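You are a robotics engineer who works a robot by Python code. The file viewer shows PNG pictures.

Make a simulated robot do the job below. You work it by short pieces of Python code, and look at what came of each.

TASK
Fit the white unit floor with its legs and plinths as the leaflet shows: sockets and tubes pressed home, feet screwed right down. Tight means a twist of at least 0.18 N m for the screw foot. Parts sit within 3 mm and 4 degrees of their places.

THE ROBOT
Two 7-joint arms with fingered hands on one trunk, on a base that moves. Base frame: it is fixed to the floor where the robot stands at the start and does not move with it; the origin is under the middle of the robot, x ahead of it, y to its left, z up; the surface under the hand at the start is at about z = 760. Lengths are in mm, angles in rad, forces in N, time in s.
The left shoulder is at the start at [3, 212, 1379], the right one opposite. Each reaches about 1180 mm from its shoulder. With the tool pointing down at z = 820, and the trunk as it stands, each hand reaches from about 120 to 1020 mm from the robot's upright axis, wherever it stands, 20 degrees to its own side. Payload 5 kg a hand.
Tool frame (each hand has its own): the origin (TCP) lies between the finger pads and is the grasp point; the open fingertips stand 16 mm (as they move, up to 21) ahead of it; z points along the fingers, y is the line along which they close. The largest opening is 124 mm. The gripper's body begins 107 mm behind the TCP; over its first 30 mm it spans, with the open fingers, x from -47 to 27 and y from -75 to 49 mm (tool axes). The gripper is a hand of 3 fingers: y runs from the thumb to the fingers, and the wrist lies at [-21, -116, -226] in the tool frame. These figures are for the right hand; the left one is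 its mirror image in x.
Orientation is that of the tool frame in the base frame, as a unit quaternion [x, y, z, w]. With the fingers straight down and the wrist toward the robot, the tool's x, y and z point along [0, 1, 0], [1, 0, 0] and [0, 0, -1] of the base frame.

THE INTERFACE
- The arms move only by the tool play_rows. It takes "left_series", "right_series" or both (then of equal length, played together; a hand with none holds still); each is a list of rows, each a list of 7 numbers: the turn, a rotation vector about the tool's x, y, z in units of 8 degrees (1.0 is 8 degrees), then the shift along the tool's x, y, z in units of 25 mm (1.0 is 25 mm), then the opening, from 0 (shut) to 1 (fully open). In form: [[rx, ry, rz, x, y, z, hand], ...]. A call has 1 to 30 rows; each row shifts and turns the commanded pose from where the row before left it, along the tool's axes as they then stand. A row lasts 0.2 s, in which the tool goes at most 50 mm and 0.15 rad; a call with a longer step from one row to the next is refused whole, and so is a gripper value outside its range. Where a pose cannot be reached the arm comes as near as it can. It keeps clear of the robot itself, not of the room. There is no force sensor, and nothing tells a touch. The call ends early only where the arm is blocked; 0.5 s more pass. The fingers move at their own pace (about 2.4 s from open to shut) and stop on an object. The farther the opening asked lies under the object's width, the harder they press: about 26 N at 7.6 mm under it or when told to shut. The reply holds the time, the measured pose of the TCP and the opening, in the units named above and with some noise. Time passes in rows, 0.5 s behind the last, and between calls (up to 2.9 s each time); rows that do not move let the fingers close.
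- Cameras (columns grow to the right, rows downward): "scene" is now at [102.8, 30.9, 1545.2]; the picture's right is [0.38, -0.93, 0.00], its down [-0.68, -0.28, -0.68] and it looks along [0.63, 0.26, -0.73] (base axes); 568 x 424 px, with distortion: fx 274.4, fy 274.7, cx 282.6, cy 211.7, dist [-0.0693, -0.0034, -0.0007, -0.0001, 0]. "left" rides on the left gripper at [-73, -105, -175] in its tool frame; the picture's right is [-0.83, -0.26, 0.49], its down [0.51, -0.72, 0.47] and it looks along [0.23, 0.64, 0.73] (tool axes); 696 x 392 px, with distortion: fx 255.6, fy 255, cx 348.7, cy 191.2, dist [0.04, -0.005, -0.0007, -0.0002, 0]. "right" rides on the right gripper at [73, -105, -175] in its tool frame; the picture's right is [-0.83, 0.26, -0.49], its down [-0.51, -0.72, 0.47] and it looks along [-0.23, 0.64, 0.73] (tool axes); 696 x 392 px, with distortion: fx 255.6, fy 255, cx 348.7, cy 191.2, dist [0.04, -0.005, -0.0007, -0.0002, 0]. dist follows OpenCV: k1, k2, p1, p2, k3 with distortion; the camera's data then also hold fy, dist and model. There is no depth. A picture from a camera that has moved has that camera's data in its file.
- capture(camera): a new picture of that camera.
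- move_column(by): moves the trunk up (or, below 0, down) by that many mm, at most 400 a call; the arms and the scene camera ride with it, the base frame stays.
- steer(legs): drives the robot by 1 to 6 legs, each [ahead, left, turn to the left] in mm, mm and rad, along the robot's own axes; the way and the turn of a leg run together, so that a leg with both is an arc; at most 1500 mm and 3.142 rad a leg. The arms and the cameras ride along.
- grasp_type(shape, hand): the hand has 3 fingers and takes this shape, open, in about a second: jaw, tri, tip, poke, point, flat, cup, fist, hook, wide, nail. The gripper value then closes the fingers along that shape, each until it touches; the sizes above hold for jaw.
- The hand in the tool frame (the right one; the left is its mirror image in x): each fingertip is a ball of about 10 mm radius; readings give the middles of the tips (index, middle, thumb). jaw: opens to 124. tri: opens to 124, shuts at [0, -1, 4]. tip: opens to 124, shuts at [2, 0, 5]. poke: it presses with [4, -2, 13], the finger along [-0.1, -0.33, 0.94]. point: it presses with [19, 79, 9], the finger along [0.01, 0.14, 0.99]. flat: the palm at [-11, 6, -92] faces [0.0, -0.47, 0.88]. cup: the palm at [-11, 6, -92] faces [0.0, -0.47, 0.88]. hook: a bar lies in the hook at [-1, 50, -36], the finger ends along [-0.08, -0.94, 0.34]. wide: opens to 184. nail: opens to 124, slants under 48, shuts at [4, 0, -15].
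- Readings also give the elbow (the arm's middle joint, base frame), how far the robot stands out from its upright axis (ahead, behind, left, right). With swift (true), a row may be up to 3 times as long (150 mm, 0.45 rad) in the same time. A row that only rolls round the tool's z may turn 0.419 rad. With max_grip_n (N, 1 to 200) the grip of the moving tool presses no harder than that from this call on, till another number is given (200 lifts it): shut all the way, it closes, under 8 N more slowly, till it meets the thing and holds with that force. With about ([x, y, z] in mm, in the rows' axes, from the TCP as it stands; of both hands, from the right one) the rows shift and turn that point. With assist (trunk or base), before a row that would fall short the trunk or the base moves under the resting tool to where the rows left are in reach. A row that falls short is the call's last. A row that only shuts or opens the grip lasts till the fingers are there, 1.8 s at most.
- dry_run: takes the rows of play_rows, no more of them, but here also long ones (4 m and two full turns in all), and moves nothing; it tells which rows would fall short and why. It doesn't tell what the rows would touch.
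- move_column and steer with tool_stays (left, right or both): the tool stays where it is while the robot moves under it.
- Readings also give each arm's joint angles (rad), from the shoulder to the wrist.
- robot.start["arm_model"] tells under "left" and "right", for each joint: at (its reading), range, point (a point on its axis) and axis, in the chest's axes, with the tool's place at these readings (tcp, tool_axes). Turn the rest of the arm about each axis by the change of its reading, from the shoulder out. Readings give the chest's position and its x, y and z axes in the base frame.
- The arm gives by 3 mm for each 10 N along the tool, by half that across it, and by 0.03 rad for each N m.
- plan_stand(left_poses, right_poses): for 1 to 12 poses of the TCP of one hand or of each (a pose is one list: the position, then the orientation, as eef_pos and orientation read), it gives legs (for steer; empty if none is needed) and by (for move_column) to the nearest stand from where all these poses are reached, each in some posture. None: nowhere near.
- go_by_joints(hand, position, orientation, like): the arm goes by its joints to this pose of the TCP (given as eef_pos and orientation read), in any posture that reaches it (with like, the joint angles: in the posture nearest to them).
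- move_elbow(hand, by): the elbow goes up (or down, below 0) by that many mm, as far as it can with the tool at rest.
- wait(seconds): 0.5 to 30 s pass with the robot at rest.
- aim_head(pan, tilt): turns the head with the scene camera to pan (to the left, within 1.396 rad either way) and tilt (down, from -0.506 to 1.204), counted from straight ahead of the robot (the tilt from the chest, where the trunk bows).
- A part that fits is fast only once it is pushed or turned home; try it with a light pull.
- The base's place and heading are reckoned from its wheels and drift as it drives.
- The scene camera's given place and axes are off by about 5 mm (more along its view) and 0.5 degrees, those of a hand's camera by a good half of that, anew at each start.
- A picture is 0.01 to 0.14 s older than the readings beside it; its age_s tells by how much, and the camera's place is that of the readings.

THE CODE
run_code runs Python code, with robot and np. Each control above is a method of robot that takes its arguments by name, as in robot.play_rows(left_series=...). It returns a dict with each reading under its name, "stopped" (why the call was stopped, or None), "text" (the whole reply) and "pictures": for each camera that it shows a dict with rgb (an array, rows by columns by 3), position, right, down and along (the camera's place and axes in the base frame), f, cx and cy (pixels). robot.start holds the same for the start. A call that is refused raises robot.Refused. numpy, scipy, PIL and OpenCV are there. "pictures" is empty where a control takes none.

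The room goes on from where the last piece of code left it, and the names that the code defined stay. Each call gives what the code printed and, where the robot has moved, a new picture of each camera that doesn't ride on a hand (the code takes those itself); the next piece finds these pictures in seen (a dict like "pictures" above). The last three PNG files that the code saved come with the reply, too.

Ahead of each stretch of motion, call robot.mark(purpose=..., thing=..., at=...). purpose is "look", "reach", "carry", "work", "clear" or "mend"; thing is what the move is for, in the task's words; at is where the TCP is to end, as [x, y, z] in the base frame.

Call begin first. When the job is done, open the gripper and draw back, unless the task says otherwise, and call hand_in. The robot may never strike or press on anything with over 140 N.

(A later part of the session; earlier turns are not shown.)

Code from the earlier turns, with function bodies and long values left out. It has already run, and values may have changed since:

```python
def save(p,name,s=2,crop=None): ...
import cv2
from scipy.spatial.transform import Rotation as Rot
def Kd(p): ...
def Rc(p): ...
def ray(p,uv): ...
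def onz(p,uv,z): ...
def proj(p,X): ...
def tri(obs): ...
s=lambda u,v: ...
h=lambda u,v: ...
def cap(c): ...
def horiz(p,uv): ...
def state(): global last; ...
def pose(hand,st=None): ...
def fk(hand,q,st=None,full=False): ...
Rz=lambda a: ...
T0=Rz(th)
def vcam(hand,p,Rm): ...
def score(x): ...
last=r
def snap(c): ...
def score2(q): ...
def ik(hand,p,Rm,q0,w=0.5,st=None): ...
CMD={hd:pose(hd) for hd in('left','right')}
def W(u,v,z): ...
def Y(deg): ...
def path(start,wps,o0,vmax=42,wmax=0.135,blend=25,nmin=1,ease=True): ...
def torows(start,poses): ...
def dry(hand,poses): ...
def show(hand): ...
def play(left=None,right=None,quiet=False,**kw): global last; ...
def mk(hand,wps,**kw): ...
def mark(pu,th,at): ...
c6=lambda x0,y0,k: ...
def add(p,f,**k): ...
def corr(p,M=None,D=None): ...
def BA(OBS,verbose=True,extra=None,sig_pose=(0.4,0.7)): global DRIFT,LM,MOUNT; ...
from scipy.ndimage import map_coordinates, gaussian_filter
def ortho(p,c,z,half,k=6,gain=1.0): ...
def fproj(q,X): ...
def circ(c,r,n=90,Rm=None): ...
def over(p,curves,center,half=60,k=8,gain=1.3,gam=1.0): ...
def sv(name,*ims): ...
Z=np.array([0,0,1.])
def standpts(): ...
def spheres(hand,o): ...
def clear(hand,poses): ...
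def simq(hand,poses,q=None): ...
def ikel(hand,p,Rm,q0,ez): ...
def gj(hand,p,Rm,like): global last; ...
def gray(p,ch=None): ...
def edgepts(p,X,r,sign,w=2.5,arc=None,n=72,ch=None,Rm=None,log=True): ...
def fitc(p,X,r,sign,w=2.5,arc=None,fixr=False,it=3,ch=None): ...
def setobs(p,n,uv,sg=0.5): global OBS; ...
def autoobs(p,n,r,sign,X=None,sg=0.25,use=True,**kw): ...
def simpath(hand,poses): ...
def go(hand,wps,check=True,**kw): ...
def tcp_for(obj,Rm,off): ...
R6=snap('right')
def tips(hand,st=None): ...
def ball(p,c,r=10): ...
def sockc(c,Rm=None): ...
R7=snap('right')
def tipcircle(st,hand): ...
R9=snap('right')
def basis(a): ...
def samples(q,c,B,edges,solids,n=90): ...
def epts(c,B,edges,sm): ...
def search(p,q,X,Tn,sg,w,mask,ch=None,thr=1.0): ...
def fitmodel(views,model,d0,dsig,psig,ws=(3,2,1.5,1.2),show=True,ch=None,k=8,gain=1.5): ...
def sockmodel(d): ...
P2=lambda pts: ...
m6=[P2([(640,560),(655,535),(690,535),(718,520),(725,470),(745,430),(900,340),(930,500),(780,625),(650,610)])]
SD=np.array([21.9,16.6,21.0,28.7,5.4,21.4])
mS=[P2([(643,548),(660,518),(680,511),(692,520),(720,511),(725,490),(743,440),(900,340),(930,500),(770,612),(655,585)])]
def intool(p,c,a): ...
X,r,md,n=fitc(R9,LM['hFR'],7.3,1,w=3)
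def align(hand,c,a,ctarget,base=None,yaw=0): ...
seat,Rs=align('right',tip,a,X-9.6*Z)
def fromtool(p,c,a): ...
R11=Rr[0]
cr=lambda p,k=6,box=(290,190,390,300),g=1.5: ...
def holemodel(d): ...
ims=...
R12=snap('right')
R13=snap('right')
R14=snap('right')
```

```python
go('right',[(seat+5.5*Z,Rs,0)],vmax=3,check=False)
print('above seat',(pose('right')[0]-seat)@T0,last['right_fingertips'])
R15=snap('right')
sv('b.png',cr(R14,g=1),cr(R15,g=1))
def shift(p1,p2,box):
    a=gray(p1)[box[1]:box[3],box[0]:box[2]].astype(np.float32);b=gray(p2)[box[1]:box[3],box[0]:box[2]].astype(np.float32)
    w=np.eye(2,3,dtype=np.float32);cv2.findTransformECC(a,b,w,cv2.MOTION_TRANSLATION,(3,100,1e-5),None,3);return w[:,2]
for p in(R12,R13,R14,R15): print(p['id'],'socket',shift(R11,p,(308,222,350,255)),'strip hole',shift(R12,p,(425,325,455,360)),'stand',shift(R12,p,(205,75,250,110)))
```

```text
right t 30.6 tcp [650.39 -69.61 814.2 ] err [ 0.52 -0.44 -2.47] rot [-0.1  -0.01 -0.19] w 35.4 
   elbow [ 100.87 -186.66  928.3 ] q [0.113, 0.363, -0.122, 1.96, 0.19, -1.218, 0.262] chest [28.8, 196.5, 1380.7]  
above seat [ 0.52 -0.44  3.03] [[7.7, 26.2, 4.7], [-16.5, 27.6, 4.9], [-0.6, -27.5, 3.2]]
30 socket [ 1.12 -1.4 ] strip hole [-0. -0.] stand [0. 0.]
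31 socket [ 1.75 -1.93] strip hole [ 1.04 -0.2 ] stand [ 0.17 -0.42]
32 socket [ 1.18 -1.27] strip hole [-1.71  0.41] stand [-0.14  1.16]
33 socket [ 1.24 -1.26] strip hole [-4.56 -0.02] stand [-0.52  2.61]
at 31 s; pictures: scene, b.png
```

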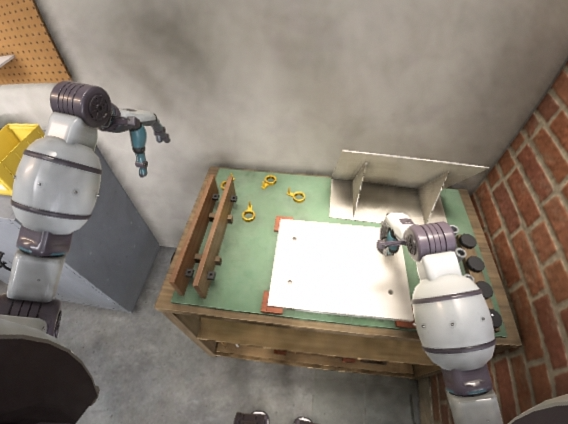

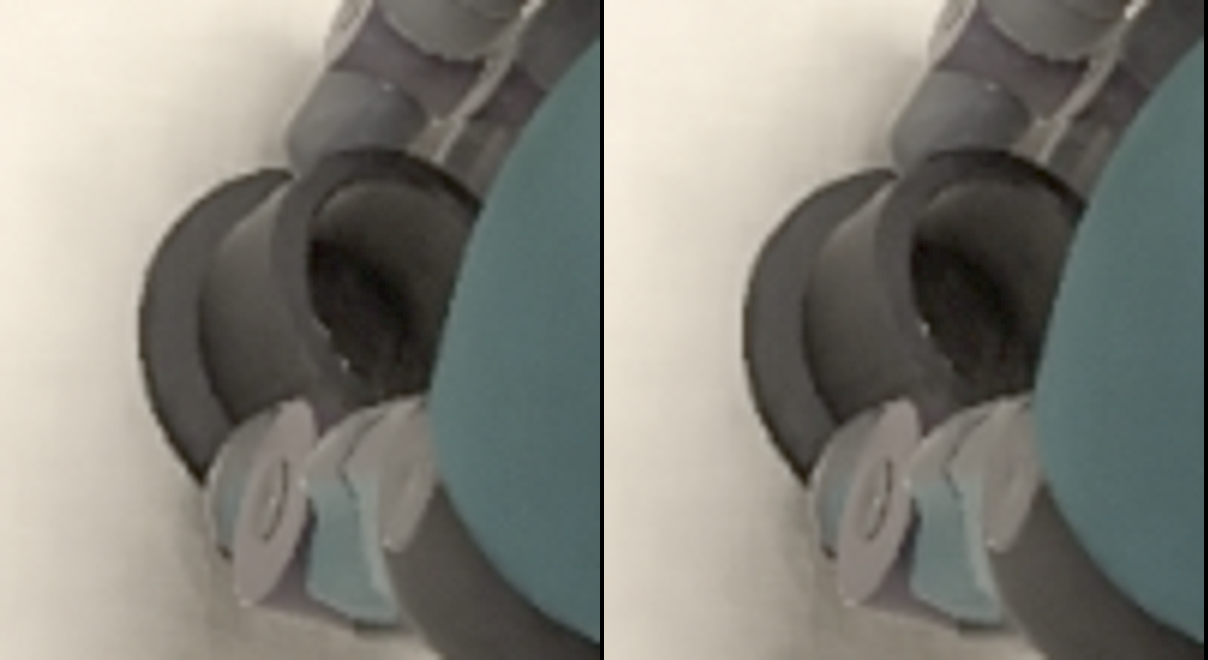

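```python
def edgeoff(p,a,b,w=8):
    a=np.array(a,float);b=np.array(b,float);t=(b-a)/np.linalg.norm(b-a);n=np.array([-t[1],t[0]]);sarr=np.arange(-w,w,.05)
    U=a+np.linspace(0,1,30)[:,None,None]*(b-a)+sarr[None,:,None]*n
    pr=map_coordinates(gray(p),[U[...,1],U[...,0]],order=3).mean(0);g_=np.abs(gaussian_filter(pr,8,order=1));return round(sarr[g_.argmax()],2)
def predoff(p1,a,b,z,dz):
    mid=(np.array(a)+b)/2;X_=onz(corr(p1),mid,z);t=(np.array(b,float)-a);t/=np.linalg.norm(t);return ((fproj(corr(p1),X_-dz*Z)[0]-mid)@np.array([-t[1],t[0]])).round(2)
E_=dict(floor_right=((377,320),(371,380),789),floor_far=((300,160),(335,181),789),floor_far_left=((80,27),(130,57),789),standbase=((240,105),(290,137),775),strip=((420,310),(419,380),789))
for n,(a,b,z) in E_.items(): print(n,[edgeoff(p,a,b) for p in(R11,R12,R13,R14,R15)],'px per mm up',predoff(R14,a,b,z,1))
```

```text
floor_right [np.float64(0.35), np.float64(-5.9), np.float64(-6.95), np.float64(-5.9), np.float64(-6.3)] px per mm up 0.73
floor_far [np.float64(0.9), np.float64(-4.45), np.float64(-4.95), np.float64(-4.4), np.float64(-4.2)] px per mm up 0.66
floor_far_left [np.float64(-0.6), np.float64(-7.35), np.float64(-7.5), np.float64(-6.2), np.float64(-4.8)] px per mm up 0.86
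standbase [np.float64(0.95), np.float64(-4.35), np.float64(-4.7), np.float64(-3.2), np.float64(-1.6)] px per mm up 0.66
strip [np.float64(-1.5), np.float64(7.1), np.float64(6.2), np.float64(-6.75), np.float64(-3.9)] px per mm up 0.81
at 31 s; pictures: none, as the robot has not moved
```

```python
RS=Rs.copy();print(np.degrees(Rot.from_matrix(Y(0).T@RS).as_rotvec()))
SOFF=np.array([-4.2,1.0,-4.0])   # socket rim centre in the tool frame at the grip
def hold(hand,o,n=1): return [(CMD[hand][0],CMD[hand][1],o)]*n
mark("clear","socket",seat+30*Z)
pa=mk('right',[(seat,RS,0)],vmax=6);pa+=[(seat,RS,0.485)]
play(right=pa)
R16=snap('right')
g=tcp_for(LM['s0'],RS,SOFF)
mark("reach","socket",g)
pa=mk('right',[(seat+36*Z,RS,None),(g+36*Z,RS,None),(g+18*Z,RS,None)],vmax=30,blend=12)
simpath('right',pa+[(g,RS,.485)]);print(clear('right',pa+[(g,RS,.485)]))
play(right=pa)
R17=snap('right');save(R17,'a.png',2)
d,res,ims=fitmodel([(R17,LM['s0'],m6),(R17,LM['hFR']+26.4*Z,None)],sockmodel,SD,np.ones(6)*.001,np.array([3,3,.01,.01,.01]),k=8)
sv('b.png',*ims)
```

```text
[-2.7 -0.7  0. ]
right t 32.3 tcp [649.41 -68.4  811.6 ] err [-0.45  0.77  0.43] rot [-0.01  0.06 -0.03] w 59.6 
   elbow [ 101.98 -183.86  928.8 ] q [0.11, 0.363, -0.124, 1.955, 0.19, -1.208, 0.262] chest [27.9, 197.1, 1380.6]  
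sim: elbow v -246.0 -187.0 z 931.0 963.0 end elbow [ 141. -240.  959.] q [ 0.2   0.48 -0.02  1.76  0.41 -1.12  0.11] err 0.0 stand 29.0
[107. 113. 105.  95.  82.  56.  35.  32.  29.]
right t 34.4 tcp [ 702.97 -193.2   830.2 ] err [-0.17 -1.04  0.02] rot [-0.02 -0.1  -0.1 ] w 59.6 
   elbow [ 142.2  -243.35  962.  ] q [0.206, 0.496, -0.012, 1.785, 0.421, -1.152, 0.124] chest [27.8, 197.3, 1380.6]  
view 35 c [ 704.03 -196.8   816.28] d [ 0.08 -0.49  0.    0.   -0.  ] +- [0.06 0.05 0.01 0.01 0.01] n [17, 25, 26, 24, 9, 33, 25] med 0.11
view 35 c [651.63 -73.   815.59] d [-0.42 -1.1   0.   -0.   -0.  ] +- [0.03 0.03 0.01 0.01 0.01] n [33, 25, 60, 26, 21, 33, 29] med 0.21
at 34 s; pictures: scene, a.png, b.png
```

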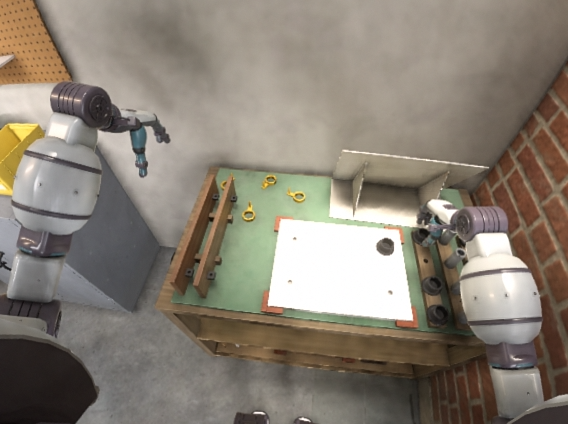

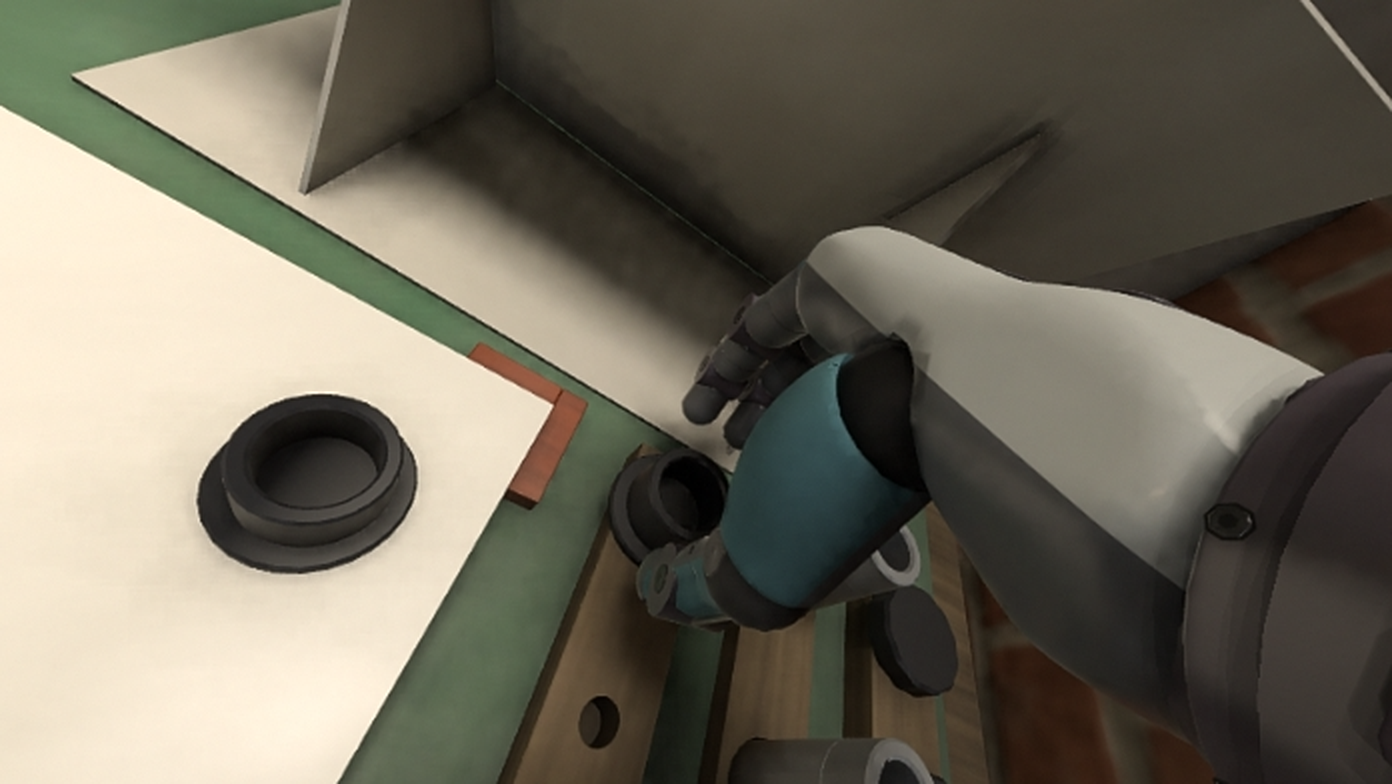

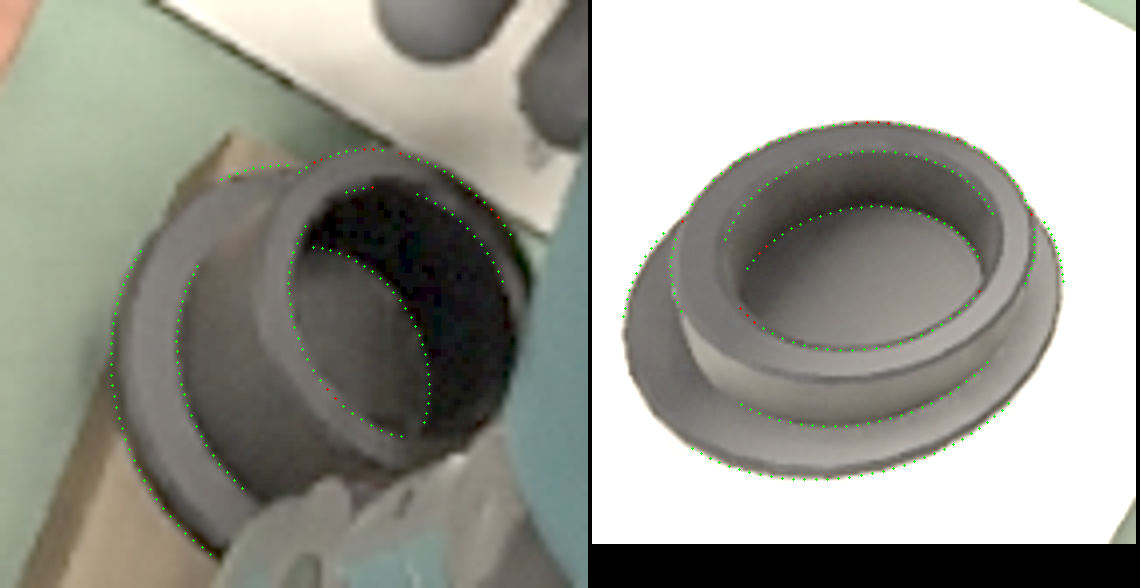

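```python
d,res,ims=fitmodel([(R17,LM['hFR']+26.4*Z,None),(R16,LM['hFR']+26.4*Z,m6)],sockmodel,SD,np.ones(6)*.001,np.array([3,3,3,.01,.01]),show=False)
def RY(deg,base=None): return Rz(np.radians(deg))@(RS if base is None else base)
def snapavg(c,n=3):
    a=snap(c);a['rgb']=np.mean([a['rgb']]+[cap(c)['rgb'] for i in range(n-1)],0).round().astype(np.uint8);a['cmd']=CMD.get(c);return a
def grip_socket(n):
    g=tcp_for(LM[n]+W(0,-0.4,0),RS,SOFF)
    pa=mk('right',[(g,RS,0.485)],vmax=12)+[(g,RS,0.0)]
    play(right=pa);print(last['right_fingertips'],tipcircle(last,'right'));return g
def carry_socket(g,hn,yaw,via=[]):
    Rm=RY(yaw);tgt=tcp_for(LM[hn]+26.4*Z,Rm,SOFF);mark("carry","socket",tgt)
    go('right',[(g+30*Z,RS,0)]+via+[(tgt-Rm[:,0]*42+30*Z,Rm,0)],vmax=34,blend=10)
    return measure_socket(hn)
def measure_socket(hn):
    P_=snapavg('right');c0,a0=fromtool(P_,SOFF+[0,0,-1],RS.T@Z)
    d,res,ims=fitmodel([(P_,c0,mS,a0)],sockmodel,SD,np.ones(6)*.001,np.array([3,3,.3,2,2]),k=8,gain=2)
    c,a=res[0];print('in tool',intool(P_,c,a),'tilt',np.degrees(a@T0)[:2])
    X,r,md,n=fitc(P_,LM[hn],7.3,1,w=3.5);print('hole',X@T0,(X-LM[hn])@T0,r,md);setobs(P_,hn,fproj(corr(P_),X)[0],.25)
    sv('a.png',ims[0],over(P_,[circ(X,r,40)],X,20,12,1))
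    return P_,c,a,X
g=grip_socket('s0')
P_,c,a,X=carry_socket(g,'hFL',20,via=[(W(690,-150,858),RS,0),(W(665,-20,858),RY(7),0)])
```

```text
view 35 c [651.57 -73.04 815.79] d [-0.47 -1.15  0.2  -0.   -0.  ] +- [0.06 0.05 0.17 0.01 0.01] n [32, 25, 60, 26, 21, 33, 29] med 0.21
view 34 c [650.01 -72.21 817.59] d [-2.03 -0.32  2.    0.   -0.  ] +- [0.38 0.16 0.56 0.01 0.01] n [0, 24, 22, 23, 10, 28, 0] med 0.19
right t 36.9 tcp [ 703.06 -193.31  812.  ] err [-0.08 -0.75 -0.18] rot [-0.01  0.06 -0.03] w 34.9 
   elbow [ 140.47 -240.74  959.5 ] q [0.199, 0.487, -0.019, 1.758, 0.412, -1.117, 0.117] chest [27.8, 197.1, 1380.6]  
[[8.9, 25.6, 4.7], [-16.2, 26.8, 4.5], [0.1, -28.5, 4.5]] (array([-4.9 ,  0.08]), np.float64(29.012715348578435))
sim: elbow v -245.0 -88.0 z 918.0 962.0 end elbow [185. -88. 918.] q [ 0.3   0.18 -0.46  1.91  0.12 -1.3   0.18] err 0.0 stand 40.0
right t 40.2 tcp [659.3  181.49 842.7 ] err [-1.09 -0.84  0.72] rot [-0.1   0.02 -0.2 ] w 33.1 
   elbow [ 192.51 -107.68  922.6 ] q [0.318, 0.223, -0.506, 1.911, 0.136, -1.297, 0.239] chest [29.4, 197.6, 1381.6]  
view 36 c [661.99 179.12 846.25] d [ 0.33 -0.78  0.32  3.09 -0.75] +- [0.21 0.09 0.27 0.31 0.3 ] n [3, 22, 24, 15, 10, 28, 6] med 0.19
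in tool (array([-5.05,  1.06, -5.3 ]), array([-0.04,  0.09, -0.99])) tilt [ 3.32 -0.58]
hole [647.3  217.87 789.17] [-0.93 -0.3   0.  ] 7.175752803683802 0.05133583395932417
at 40 s; pictures: scene, a.png
```

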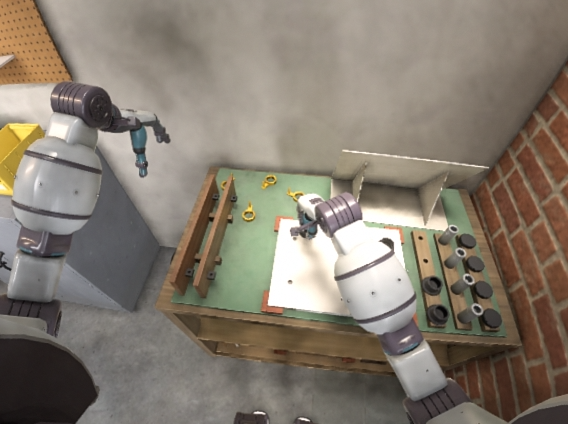

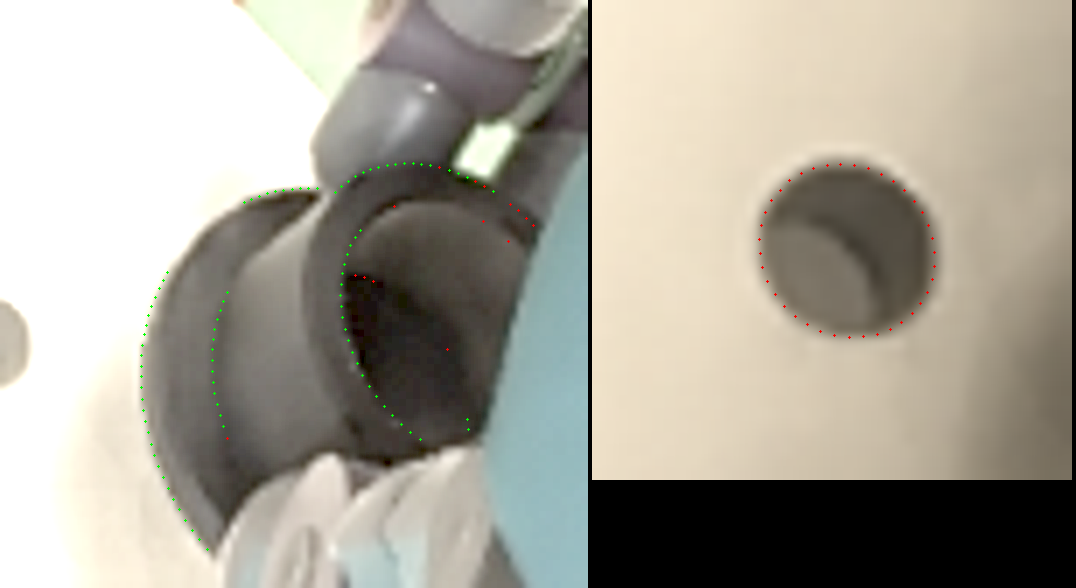

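```python
ims=[]
for p,c0,m in((R16,LM['hFR']+26.4*Z+W(-.3,-.8,0),mS),(R14,LM['hFR']+27*Z,mS),(R17,LM['s0'],mS),(R6,LM['s1'],mS+m6)):
    d,res,im=fitmodel([(p,c0,m)],sockmodel,SD,np.ones(6)*.001,np.array([3,3,.3,2,2]),k=6,gain=2);ims+=im
sv('a.png',*ims)
sv('b.png',cr(R9,g=1.3),cr(R14,g=1.3),cr(P_,g=1.3))
```

```text
view 34 c [651.68 -72.68 815.8 ] d [-0.07  0.01  0.21  1.83 -0.66] +- [0.2  0.12 0.27 0.28 0.31] n [1, 23, 24, 18, 10, 27, 3] med 0.18
view 32 c [652.72 -71.91 816.52] d [ 0.68 -0.02  0.34  1.28 -0.37] +- [0.2  0.12 0.27 0.33 0.34] n [0, 22, 24, 17, 10, 28, 1] med 0.17
view 35 c [ 703.9  -196.62  816.8 ] d [-0.05 -0.31  0.52  0.69  0.05] +- [0.17 0.11 0.24 0.3  0.28] n [19, 15, 28, 22, 9, 35, 20] med 0.1
view 21 c [ 618.63 -197.7   816.34] d [ 0.02 -0.29  0.07  0.26 -0.59] +- [0.16 0.1  0.24 0.34 0.29] n [27, 14, 28, 25, 9, 33, 20] med 0.1
at 40 s; pictures: a.png, b.png
```

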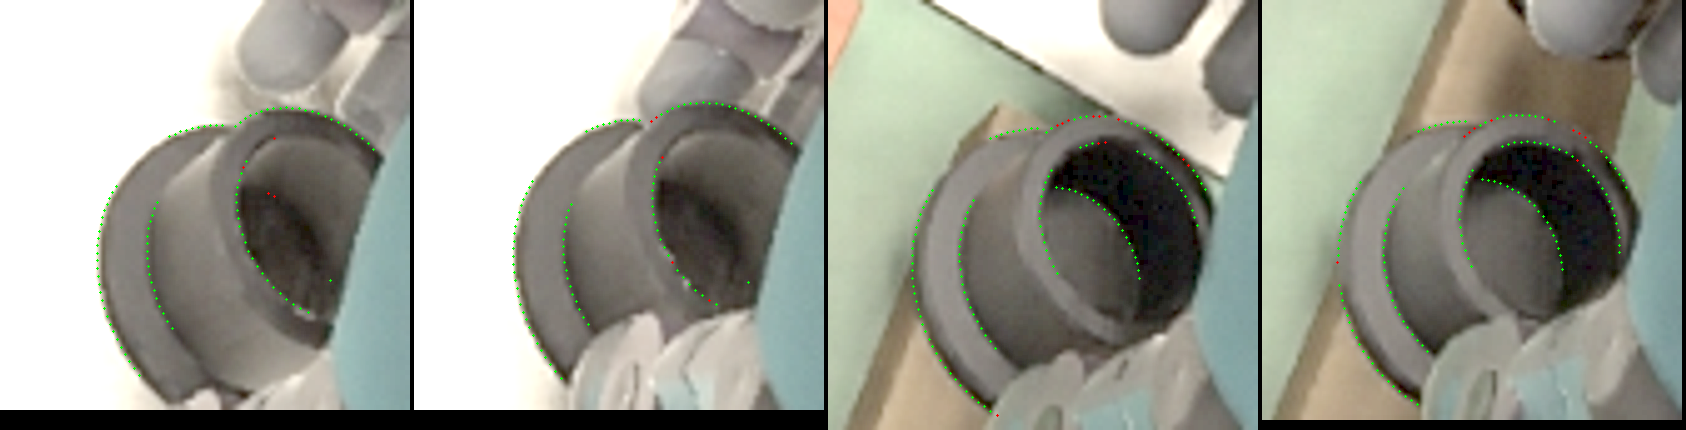

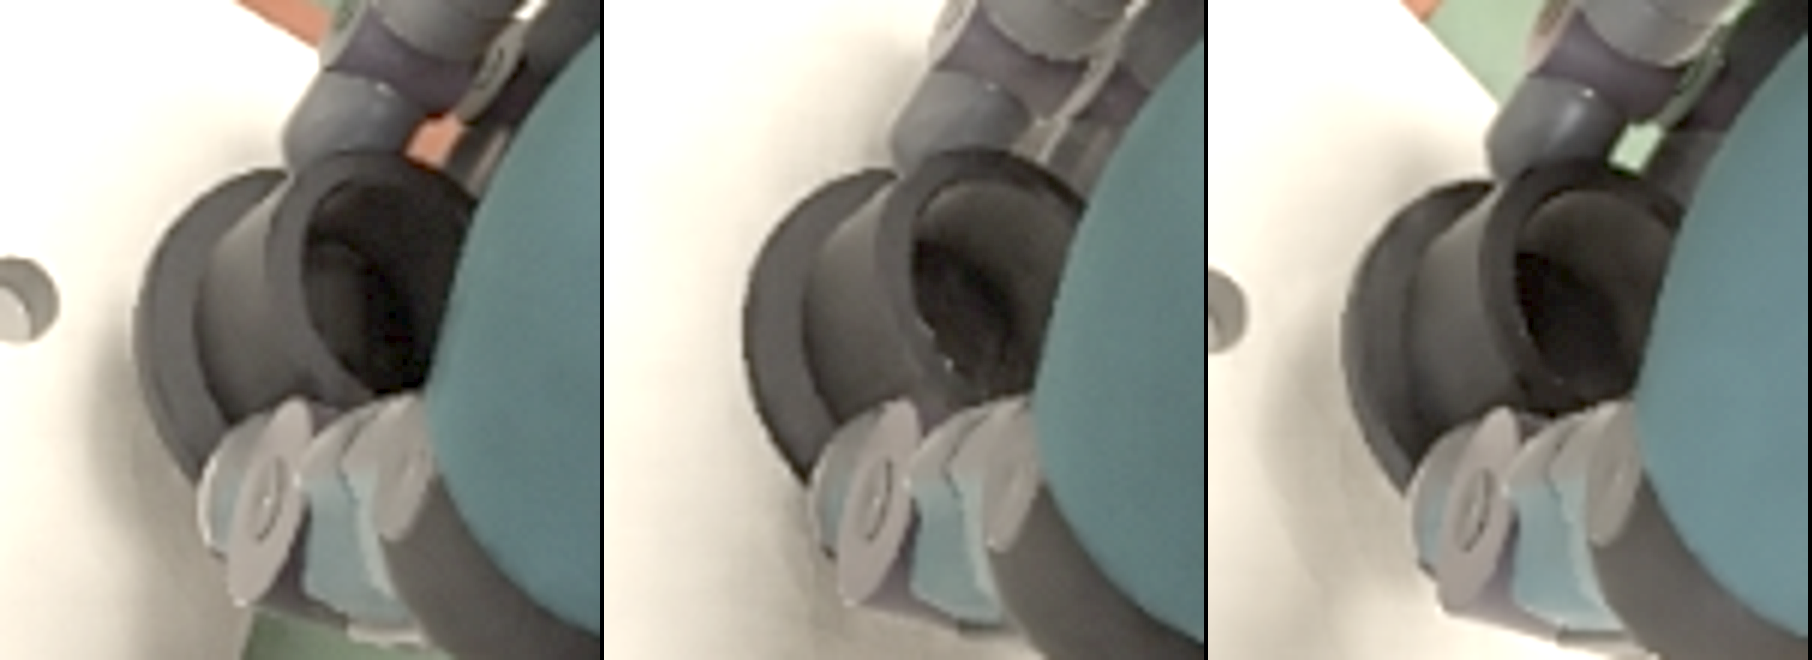

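```python
def insert_socket(P_,c,a,X):
    Rm=CMD['right'][1];at=a-np.radians(1.5)*Rm[:,1]+np.radians(0.5)*Rm[:,0];at/=np.linalg.norm(at)
    tip=c-13*a-26.4*at
    seat,Rs=align('right',tip,at,X-13*Z)
    pa=mk('right',[(seat+19*Z,Rs,0)],vmax=22);pa+=path(pa[-1][:2],[(seat+6.5*Z,Rs,0)],0,vmax=4.5,ease=False)
    play(right=pa);dz=(pose('right')[0]-seat)[2];print('above seat',dz)
    return seat,Rs,dz
def press_pull(seat,Rs,thing,depth=13,pull=3.0):
    mark("work",thing,seat)
    go('right',[(seat-depth*Z,Rs,0)],vmax=4.5,check=False);a=(pose('right')[0]-seat)@T0;P1=snap('right')
    go('right',[(seat+pull*Z,Rs,0)],vmax=7,check=False);b=(pose('right')[0]-seat)@T0;P2=snap('right')
    print('pressed',a,'pulled',b);return P1,P2
seat,Rs,dz=insert_socket(P_,c,a,X)
if dz<10.3:
    P1,P2=press_pull(seat,Rs,"socket");sv('b.png',cr(P_,g=1.3),cr(P1,g=1.3),cr(P2,g=1.3))
else:
    P1=snap('right');sv('b.png',cr(P_,g=1.3),cr(P1,g=1.3))
```

```text
right t 42.0 tcp [645.57 220.9  818.3 ] err [-0.63 -0.14  0.59] rot [ 0.08 -0.08  0.24] w 32.9 
   elbow [ 191.25 -103.62  920.8 ] q [0.314, 0.225, -0.616, 1.887, 0.049, -1.232, 0.335] chest [29.4, 197.4, 1381.7]  
above seat 7.092961822058669
right t 43.5 tcp [645.05 220.76 808.3 ] err [-1.15 -0.28 10.09] rot [ 0.19 -0.31  0.24] w 34.1 
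   elbow [ 188.76 -105.16  921.5 ] q [0.307, 0.225, -0.618, 1.866, 0.045, -1.206, 0.337] chest [25.8, 198.2, 1381.7]  
right t 44.8 tcp [646.82 222.17 812.4 ] err [ 0.62  1.14 -1.81] rot [ 0.09 -0.07  0.04] w 32.3 
   elbow [ 191.64 -103.66  923.7 ] q [0.312, 0.225, -0.614, 1.876, 0.049, -1.222, 0.333] chest [29.0, 196.6, 1381.8]  
pressed [-1.15 -0.28 -2.91] pulled [0.62 1.14 1.19]
at 45 s; pictures: scene, b.png
```

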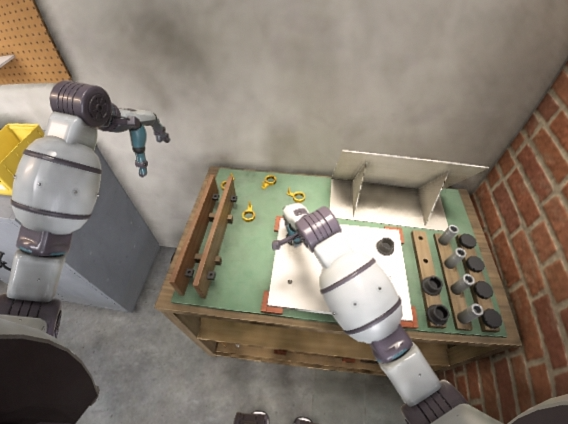

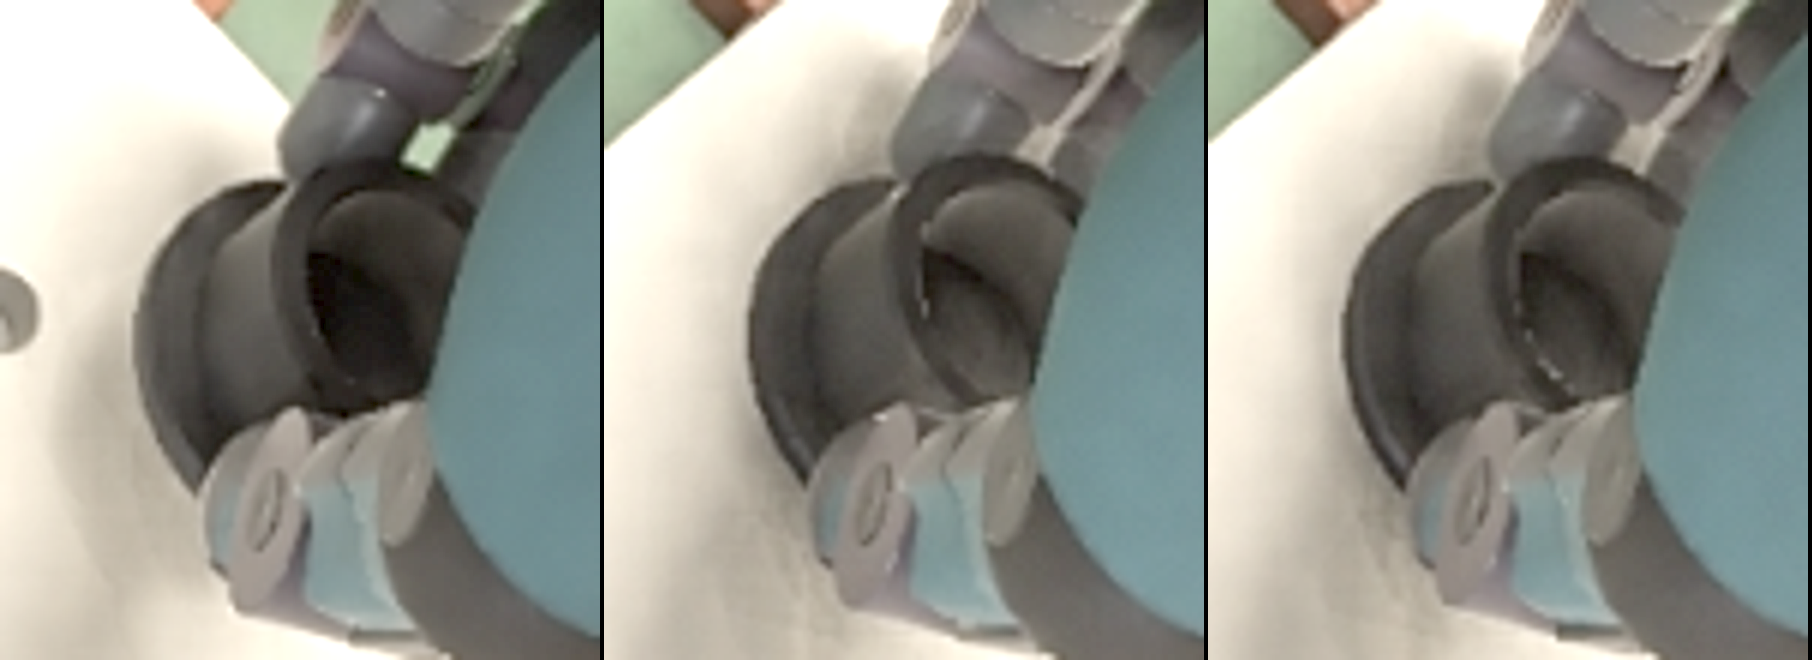

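```python
def release_to(seat,Rs,g,Rg,via,thing,nxt,up=36,pre=18,o=0.485,o2=None,zt=None):
    mark("clear",thing,seat+up*Z)
    play(right=[(seat,Rs,0),(seat,Rs,o)],quiet=True);P1=snapavg('right')
    mark("reach",nxt,g)
    go('right',[(seat+up*Z,Rs,o)]+via+[(g+up*Z,Rg,o2 or o),(g+pre*Z,Rg,o2 or o)],vmax=36,blend=12)
    return P1,snapavg('right')
g=tcp_for(LM['s2']+W(0,-.4,0),RS,SOFF)
Pa,Pb=release_to(seat,Rs,g,RS,[],"socket","socket")
d,res,ims=fitmodel([(Pa,X+26.4*Z,mS+m6),(Pb,LM['s2'],m6),(Pb,LM['hFR']+26.4*Z,None)],sockmodel,SD,np.ones(6)*.001,np.array([3,3,.3,.01,.01]),k=6)
sv('b.png',*ims)
assert np.linalg.norm((res[1][0]-LM['s2'])[:2])<2
g=grip_socket('s2')
P_,c,a,X=carry_socket(g,'hNL',25,via=[(W(530,-150,848),RS,0)])
```

```text
sim: elbow v -338.0 -103.0 z 924.0 1031.0 end elbow [ -19. -334. 1029.] q [-0.23  0.71  0.05  2.13  0.43 -1.03  0.38] err 0.0 stand 122.0
right t 50.0 tcp [ 531.92 -195.58  830.3 ] err [-0.82 -0.83  0.13] rot [-0.18  0.24  0.38] w 58.7 
   elbow [ -17.14 -339.03 1037.  ] q [-0.236, 0.735, 0.04, 2.129, 0.44, -1.028, 0.393] chest [28.8, 196.8, 1381.8]  
view 39 c [649.39 217.19 815.76] d [ 2.09 -0.68  0.2   0.   -0.  ] +- [0.22 0.06 0.26 0.01 0.01] n [0, 21, 23, 9, 10, 28, 10] med 0.17
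view 40 c [ 532.92 -199.26  816.2 ] d [-0.63 -0.76 -0.06  0.   -0.  ] +- [0.15 0.08 0.23 0.01 0.01] n [21, 26, 27, 23, 9, 33, 23] med 0.1
view 40 c [651.28 -73.36 815.11] d [-0.76 -1.47 -0.47  0.   -0.  ] +- [0.24 0.08 0.21 0.01 0.01] n [35, 31, 54, 35, 20, 53, 12] med 0.2
right t 52.7 tcp [ 532.   -194.78  812.8 ] err [-0.73 -0.03  0.63] rot [-0.17  0.23  0.22] w 32.6 
   elbow [ -20.43 -333.14 1028.8 ] q [-0.236, 0.717, 0.021, 2.1, 0.419, -0.998, 0.386] chest [28.6, 196.6, 1381.9]  
[[7.7, 24.7, 4.4], [-15.3, 26.5, 5.8], [0.3, -29.0, 2.5]] (array([-5.87, -0.79]), np.float64(28.87534774482398))
sim: elbow v -338.0 -166.0 z 923.0 1032.0 end elbow [  91. -166.  923.] q [ 0.1   0.35 -0.59  2.2   0.09 -1.31  0.29] err 0.0 stand 194.0
right t 56.0 tcp [513.39 180.92 841.3 ] err [-1.04 -0.92 -0.7 ] rot [ 0.24  0.24 -0.16] w 32.0 
   elbow [  89.85 -168.57  922.5 ] q [0.096, 0.356, -0.586, 2.201, 0.096, -1.304, 0.295] chest [28.4, 196.4, 1381.8]  
view 41 c [517.21 178.52 846.39] d [ 0.98 -1.63  0.36  1.79 -0.02] +- [0.23 0.12 0.28 0.33 0.35] n [4, 20, 23, 0, 10, 26, 5] med 0.25
in tool (array([-6.09,  1.21, -5.33]), array([-0.03,  0.08, -1.  ])) tilt [ 2.09 -0.13]
hole [499.63 216.54 789.18] [0.45 0.05 0.  ] 7.230592207201436 0.053086959206365414
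at 56 s; pictures: scene, b.png, a.png
```

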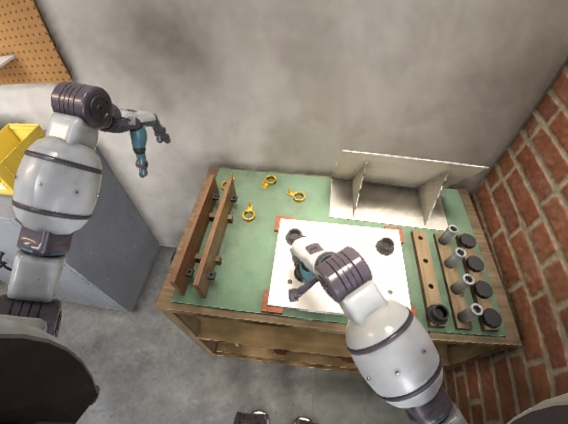

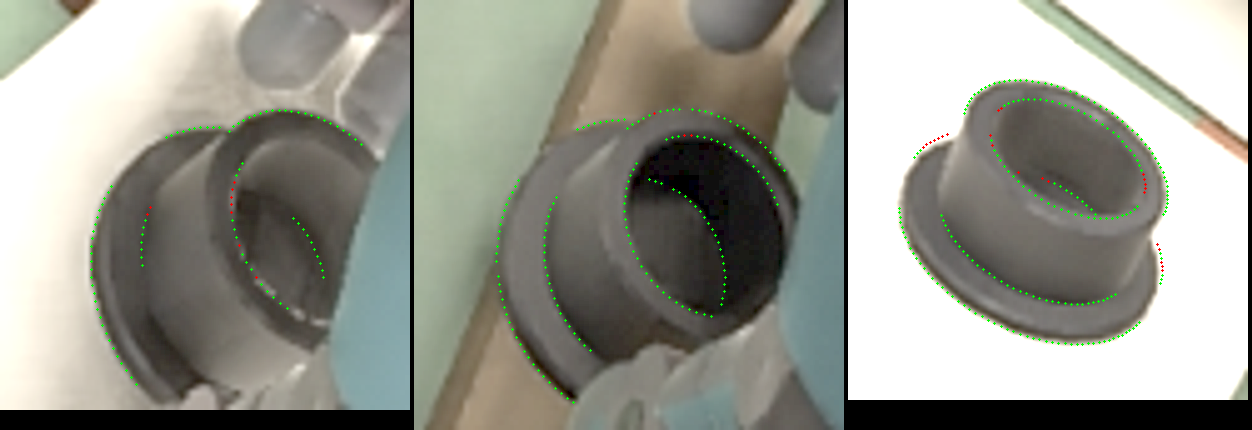

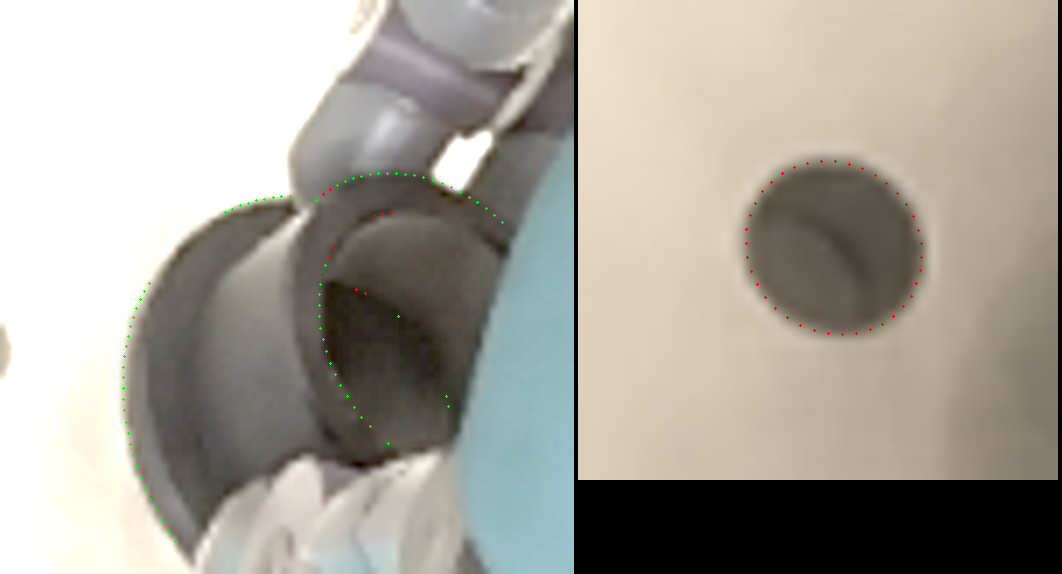

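```python
seat,Rs,dz=insert_socket(P_,c,a,X)
if dz<10.3:
    P1,P2=press_pull(seat,Rs,"socket");sv('b.png',cr(P_,g=1.3),cr(P1,g=1.3),cr(P2,g=1.3))
else:
    P1=snap('right');sv('b.png',cr(P_,g=1.3),cr(P1,g=1.3))
for yw in(0,-15,-30):
    Rg=RY(yw);g=tcp_for(LM['s3'],Rg,SOFF)
    simpath('right',mk('right',[(seat+36*Z,Rs,.485),(g+36*Z,Rg,None),(g,Rg,None)]))
```

```text
right t 57.5 tcp [497.39 218.86 819.7 ] err [ 0.13 -1.01  2.07] rot [ 0.23  0.13 -0.07] w 31.6 
   elbow [  73.91 -136.56  913.3 ] q [0.068, 0.298, -0.653, 2.164, -0.014, -1.272, 0.316] chest [28.0, 197.4, 1381.4]  
above seat 8.566938400143272
right t 59.2 tcp [498.49 219.75 809.5 ] err [ 1.24 -0.12 11.37] rot [ 0.45 -0.16 -0.16] w 31.9 
   elbow [  77.51 -144.19  915.1 ] q [0.066, 0.307, -0.66, 2.145, -0.016, -1.243, 0.328] chest [26.1, 197.0, 1381.6]  
right t 60.5 tcp [498.6  219.84 811.1 ] err [ 1.35 -0.03 -3.03] rot [ 0.14  0.2  -0.17] w 30.3 
   elbow [  75.07 -140.71  913.6 ] q [0.072, 0.305, -0.658, 2.152, -0.014, -1.258, 0.325] chest [30.1, 197.5, 1380.9]  
pressed [ 1.24 -0.12 -1.63] pulled [ 1.35 -0.03 -0.03]
sim: elbow v -350.0 -140.0 z 915.0 1076.0 end elbow [ -99. -343. 1070.] q [-0.49  0.74  0.12  2.23  0.37 -0.91  0.45] err 0.0 stand 236.0
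sim: elbow v -293.0 -140.0 z 915.0 1025.0 end elbow [-107. -284. 1021.] q [-0.44  0.58  0.12  2.26  0.16 -1.08  0.62] err 0.0 stand 235.0
sim: elbow v -234.0 -140.0 z 915.0 983.0 end elbow [-101. -226.  982.] q [-0.37  0.44  0.1   2.28 -0.03 -1.25  0.76] err 0.0 stand 234.0
at 61 s; pictures: scene, b.png
```

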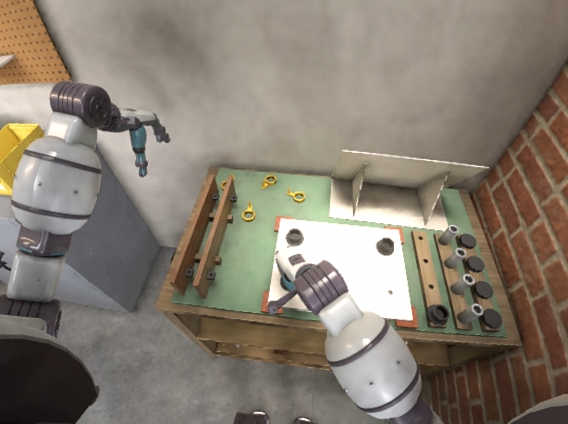

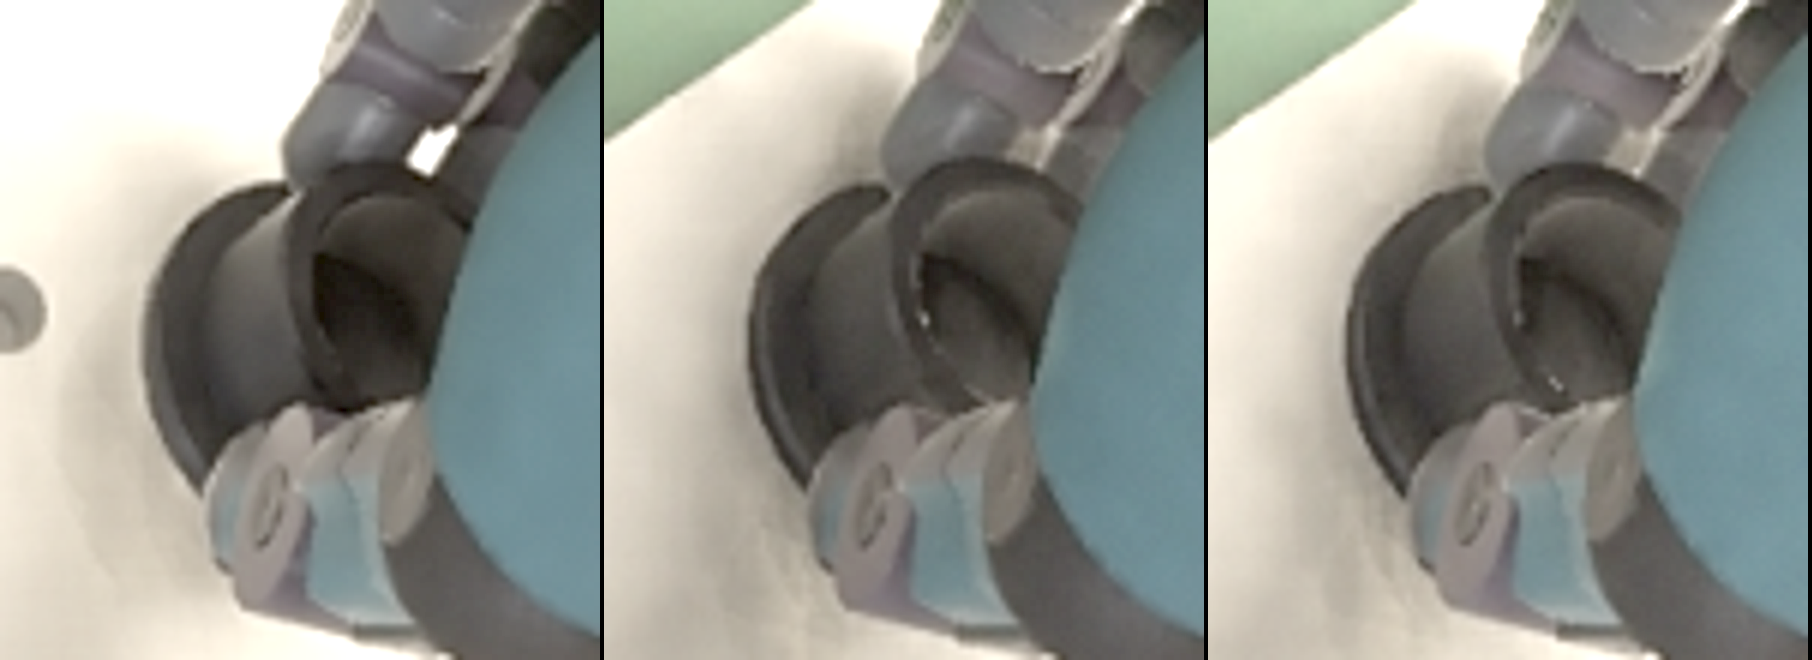

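```python
XNL=X
Rg=RY(-15);g=tcp_for(LM['s3']+W(0,-.5,0),Rg,SOFF)
Pa,Pb=release_to(seat,Rs,g,Rg,[],"socket","socket")
d,res,ims=fitmodel([(Pa,X+26.4*Z,mS+m6),(Pb,LM['s3'],m6)],sockmodel,SD,np.ones(6)*.001,np.array([3,3,.3,.01,.01]),k=6)
sv('b.png',*ims)
assert np.linalg.norm((res[1][0]-LM['s3'])[:2])<3
g=tcp_for(np.r_[(res[1][0][:2]+LM['s3'][:2])/2,LM['s3'][2]],Rg,SOFF)
play(right=mk('right',[(g,Rg,0.485)],vmax=12)+[(g,Rg,0.0)]);print(last['right_fingertips'],tipcircle(last,'right'))
Rm=RY(0);tgt=tcp_for(LM['hNR']+26.4*Z,Rm,SOFF);mark("carry","socket",tgt)
go('right',[(g+30*Z,Rg,0),(tgt-Rm[:,0]*42+30*Z,Rm,0)],vmax=28,blend=10)
P_,c,a,X=measure_socket('hNR')
```

```text
sim: elbow v -296.0 -140.0 z 914.0 1026.0 end elbow [-105. -291. 1024.] q [-0.43  0.59  0.13  2.29  0.18 -1.12  0.62] err 0.0 stand 235.0
right t 65.7 tcp [ 451.36 -196.4   829.5 ] err [ 1.14 -0.98 -0.68] rot [-0.13  0.16  0.21] w 59.1 
   elbow [-101.93 -299.06 1029.4 ] q [-0.435, 0.614, 0.124, 2.29, 0.183, -1.117, 0.639] chest [28.3, 196.2, 1381.3]  
view 44 c [499.03 216.55 815.78] d [-0.6   0.01  0.2   0.   -0.  ] +- [0.21 0.07 0.28 0.01 0.01] n [0, 20, 22, 1, 9, 27, 10] med 0.22
view 45 c [ 450.97 -199.92  816.48] d [ 1.04 -0.79  0.21  0.   -0.  ] +- [0.14 0.12 0.25 0.01 0.01] n [20, 23, 26, 23, 9, 31, 21] med 0.21
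right t 68.2 tcp [ 450.34 -195.58  810.8 ] err [-0.4  -0.27 -1.38] rot [-0.13  0.16  0.21] w 35.2 
   elbow [-104.52 -291.43 1024.7 ] q [-0.435, 0.599, 0.106, 2.258, 0.162, -1.084, 0.635] chest [28.3, 195.8, 1381.3]  
[[8.9, 23.7, 4.7], [-16.0, 25.8, 5.1], [-0.1, -28.9, 2.8]] (array([-5.71, -0.87]), np.float64(28.58600301310442))
sim: elbow v -312.0 -296.0 z 1010.0 1029.0 end elbow [ -26. -312. 1010.] q [-0.23  0.66 -0.08  2.27  0.26 -1.14  0.51] err 0.0 stand 250.0
right t 69.9 tcp [ 501.96 -110.95  841.1 ] err [ 0.58  0.89 -0.89] rot [ 0.23  0.13 -0.02] w 33.4 
   elbow [ -23.55 -311.88 1011.4 ] q [-0.23, 0.67, -0.079, 2.271, 0.264, -1.143, 0.517] chest [28.9, 195.8, 1380.9]  
view 46 c [ 502.13 -115.86  846.72] d [-0.05 -1.38  0.43  1.88 -0.54] +- [0.21 0.13 0.28 0.32 0.35] n [8, 21, 23, 16, 9, 27, 5] med 0.2
in tool (array([-5.59,  0.97, -5.42]), array([-0.02,  0.08, -1.  ])) tilt [ 2.23 -0.6 ]
hole [501.91 -74.36 789.17] [-0.3  -0.37  0.  ] 7.208464561450719 0.06141539785108163
at 70 s; pictures: scene, b.png, a.png
```

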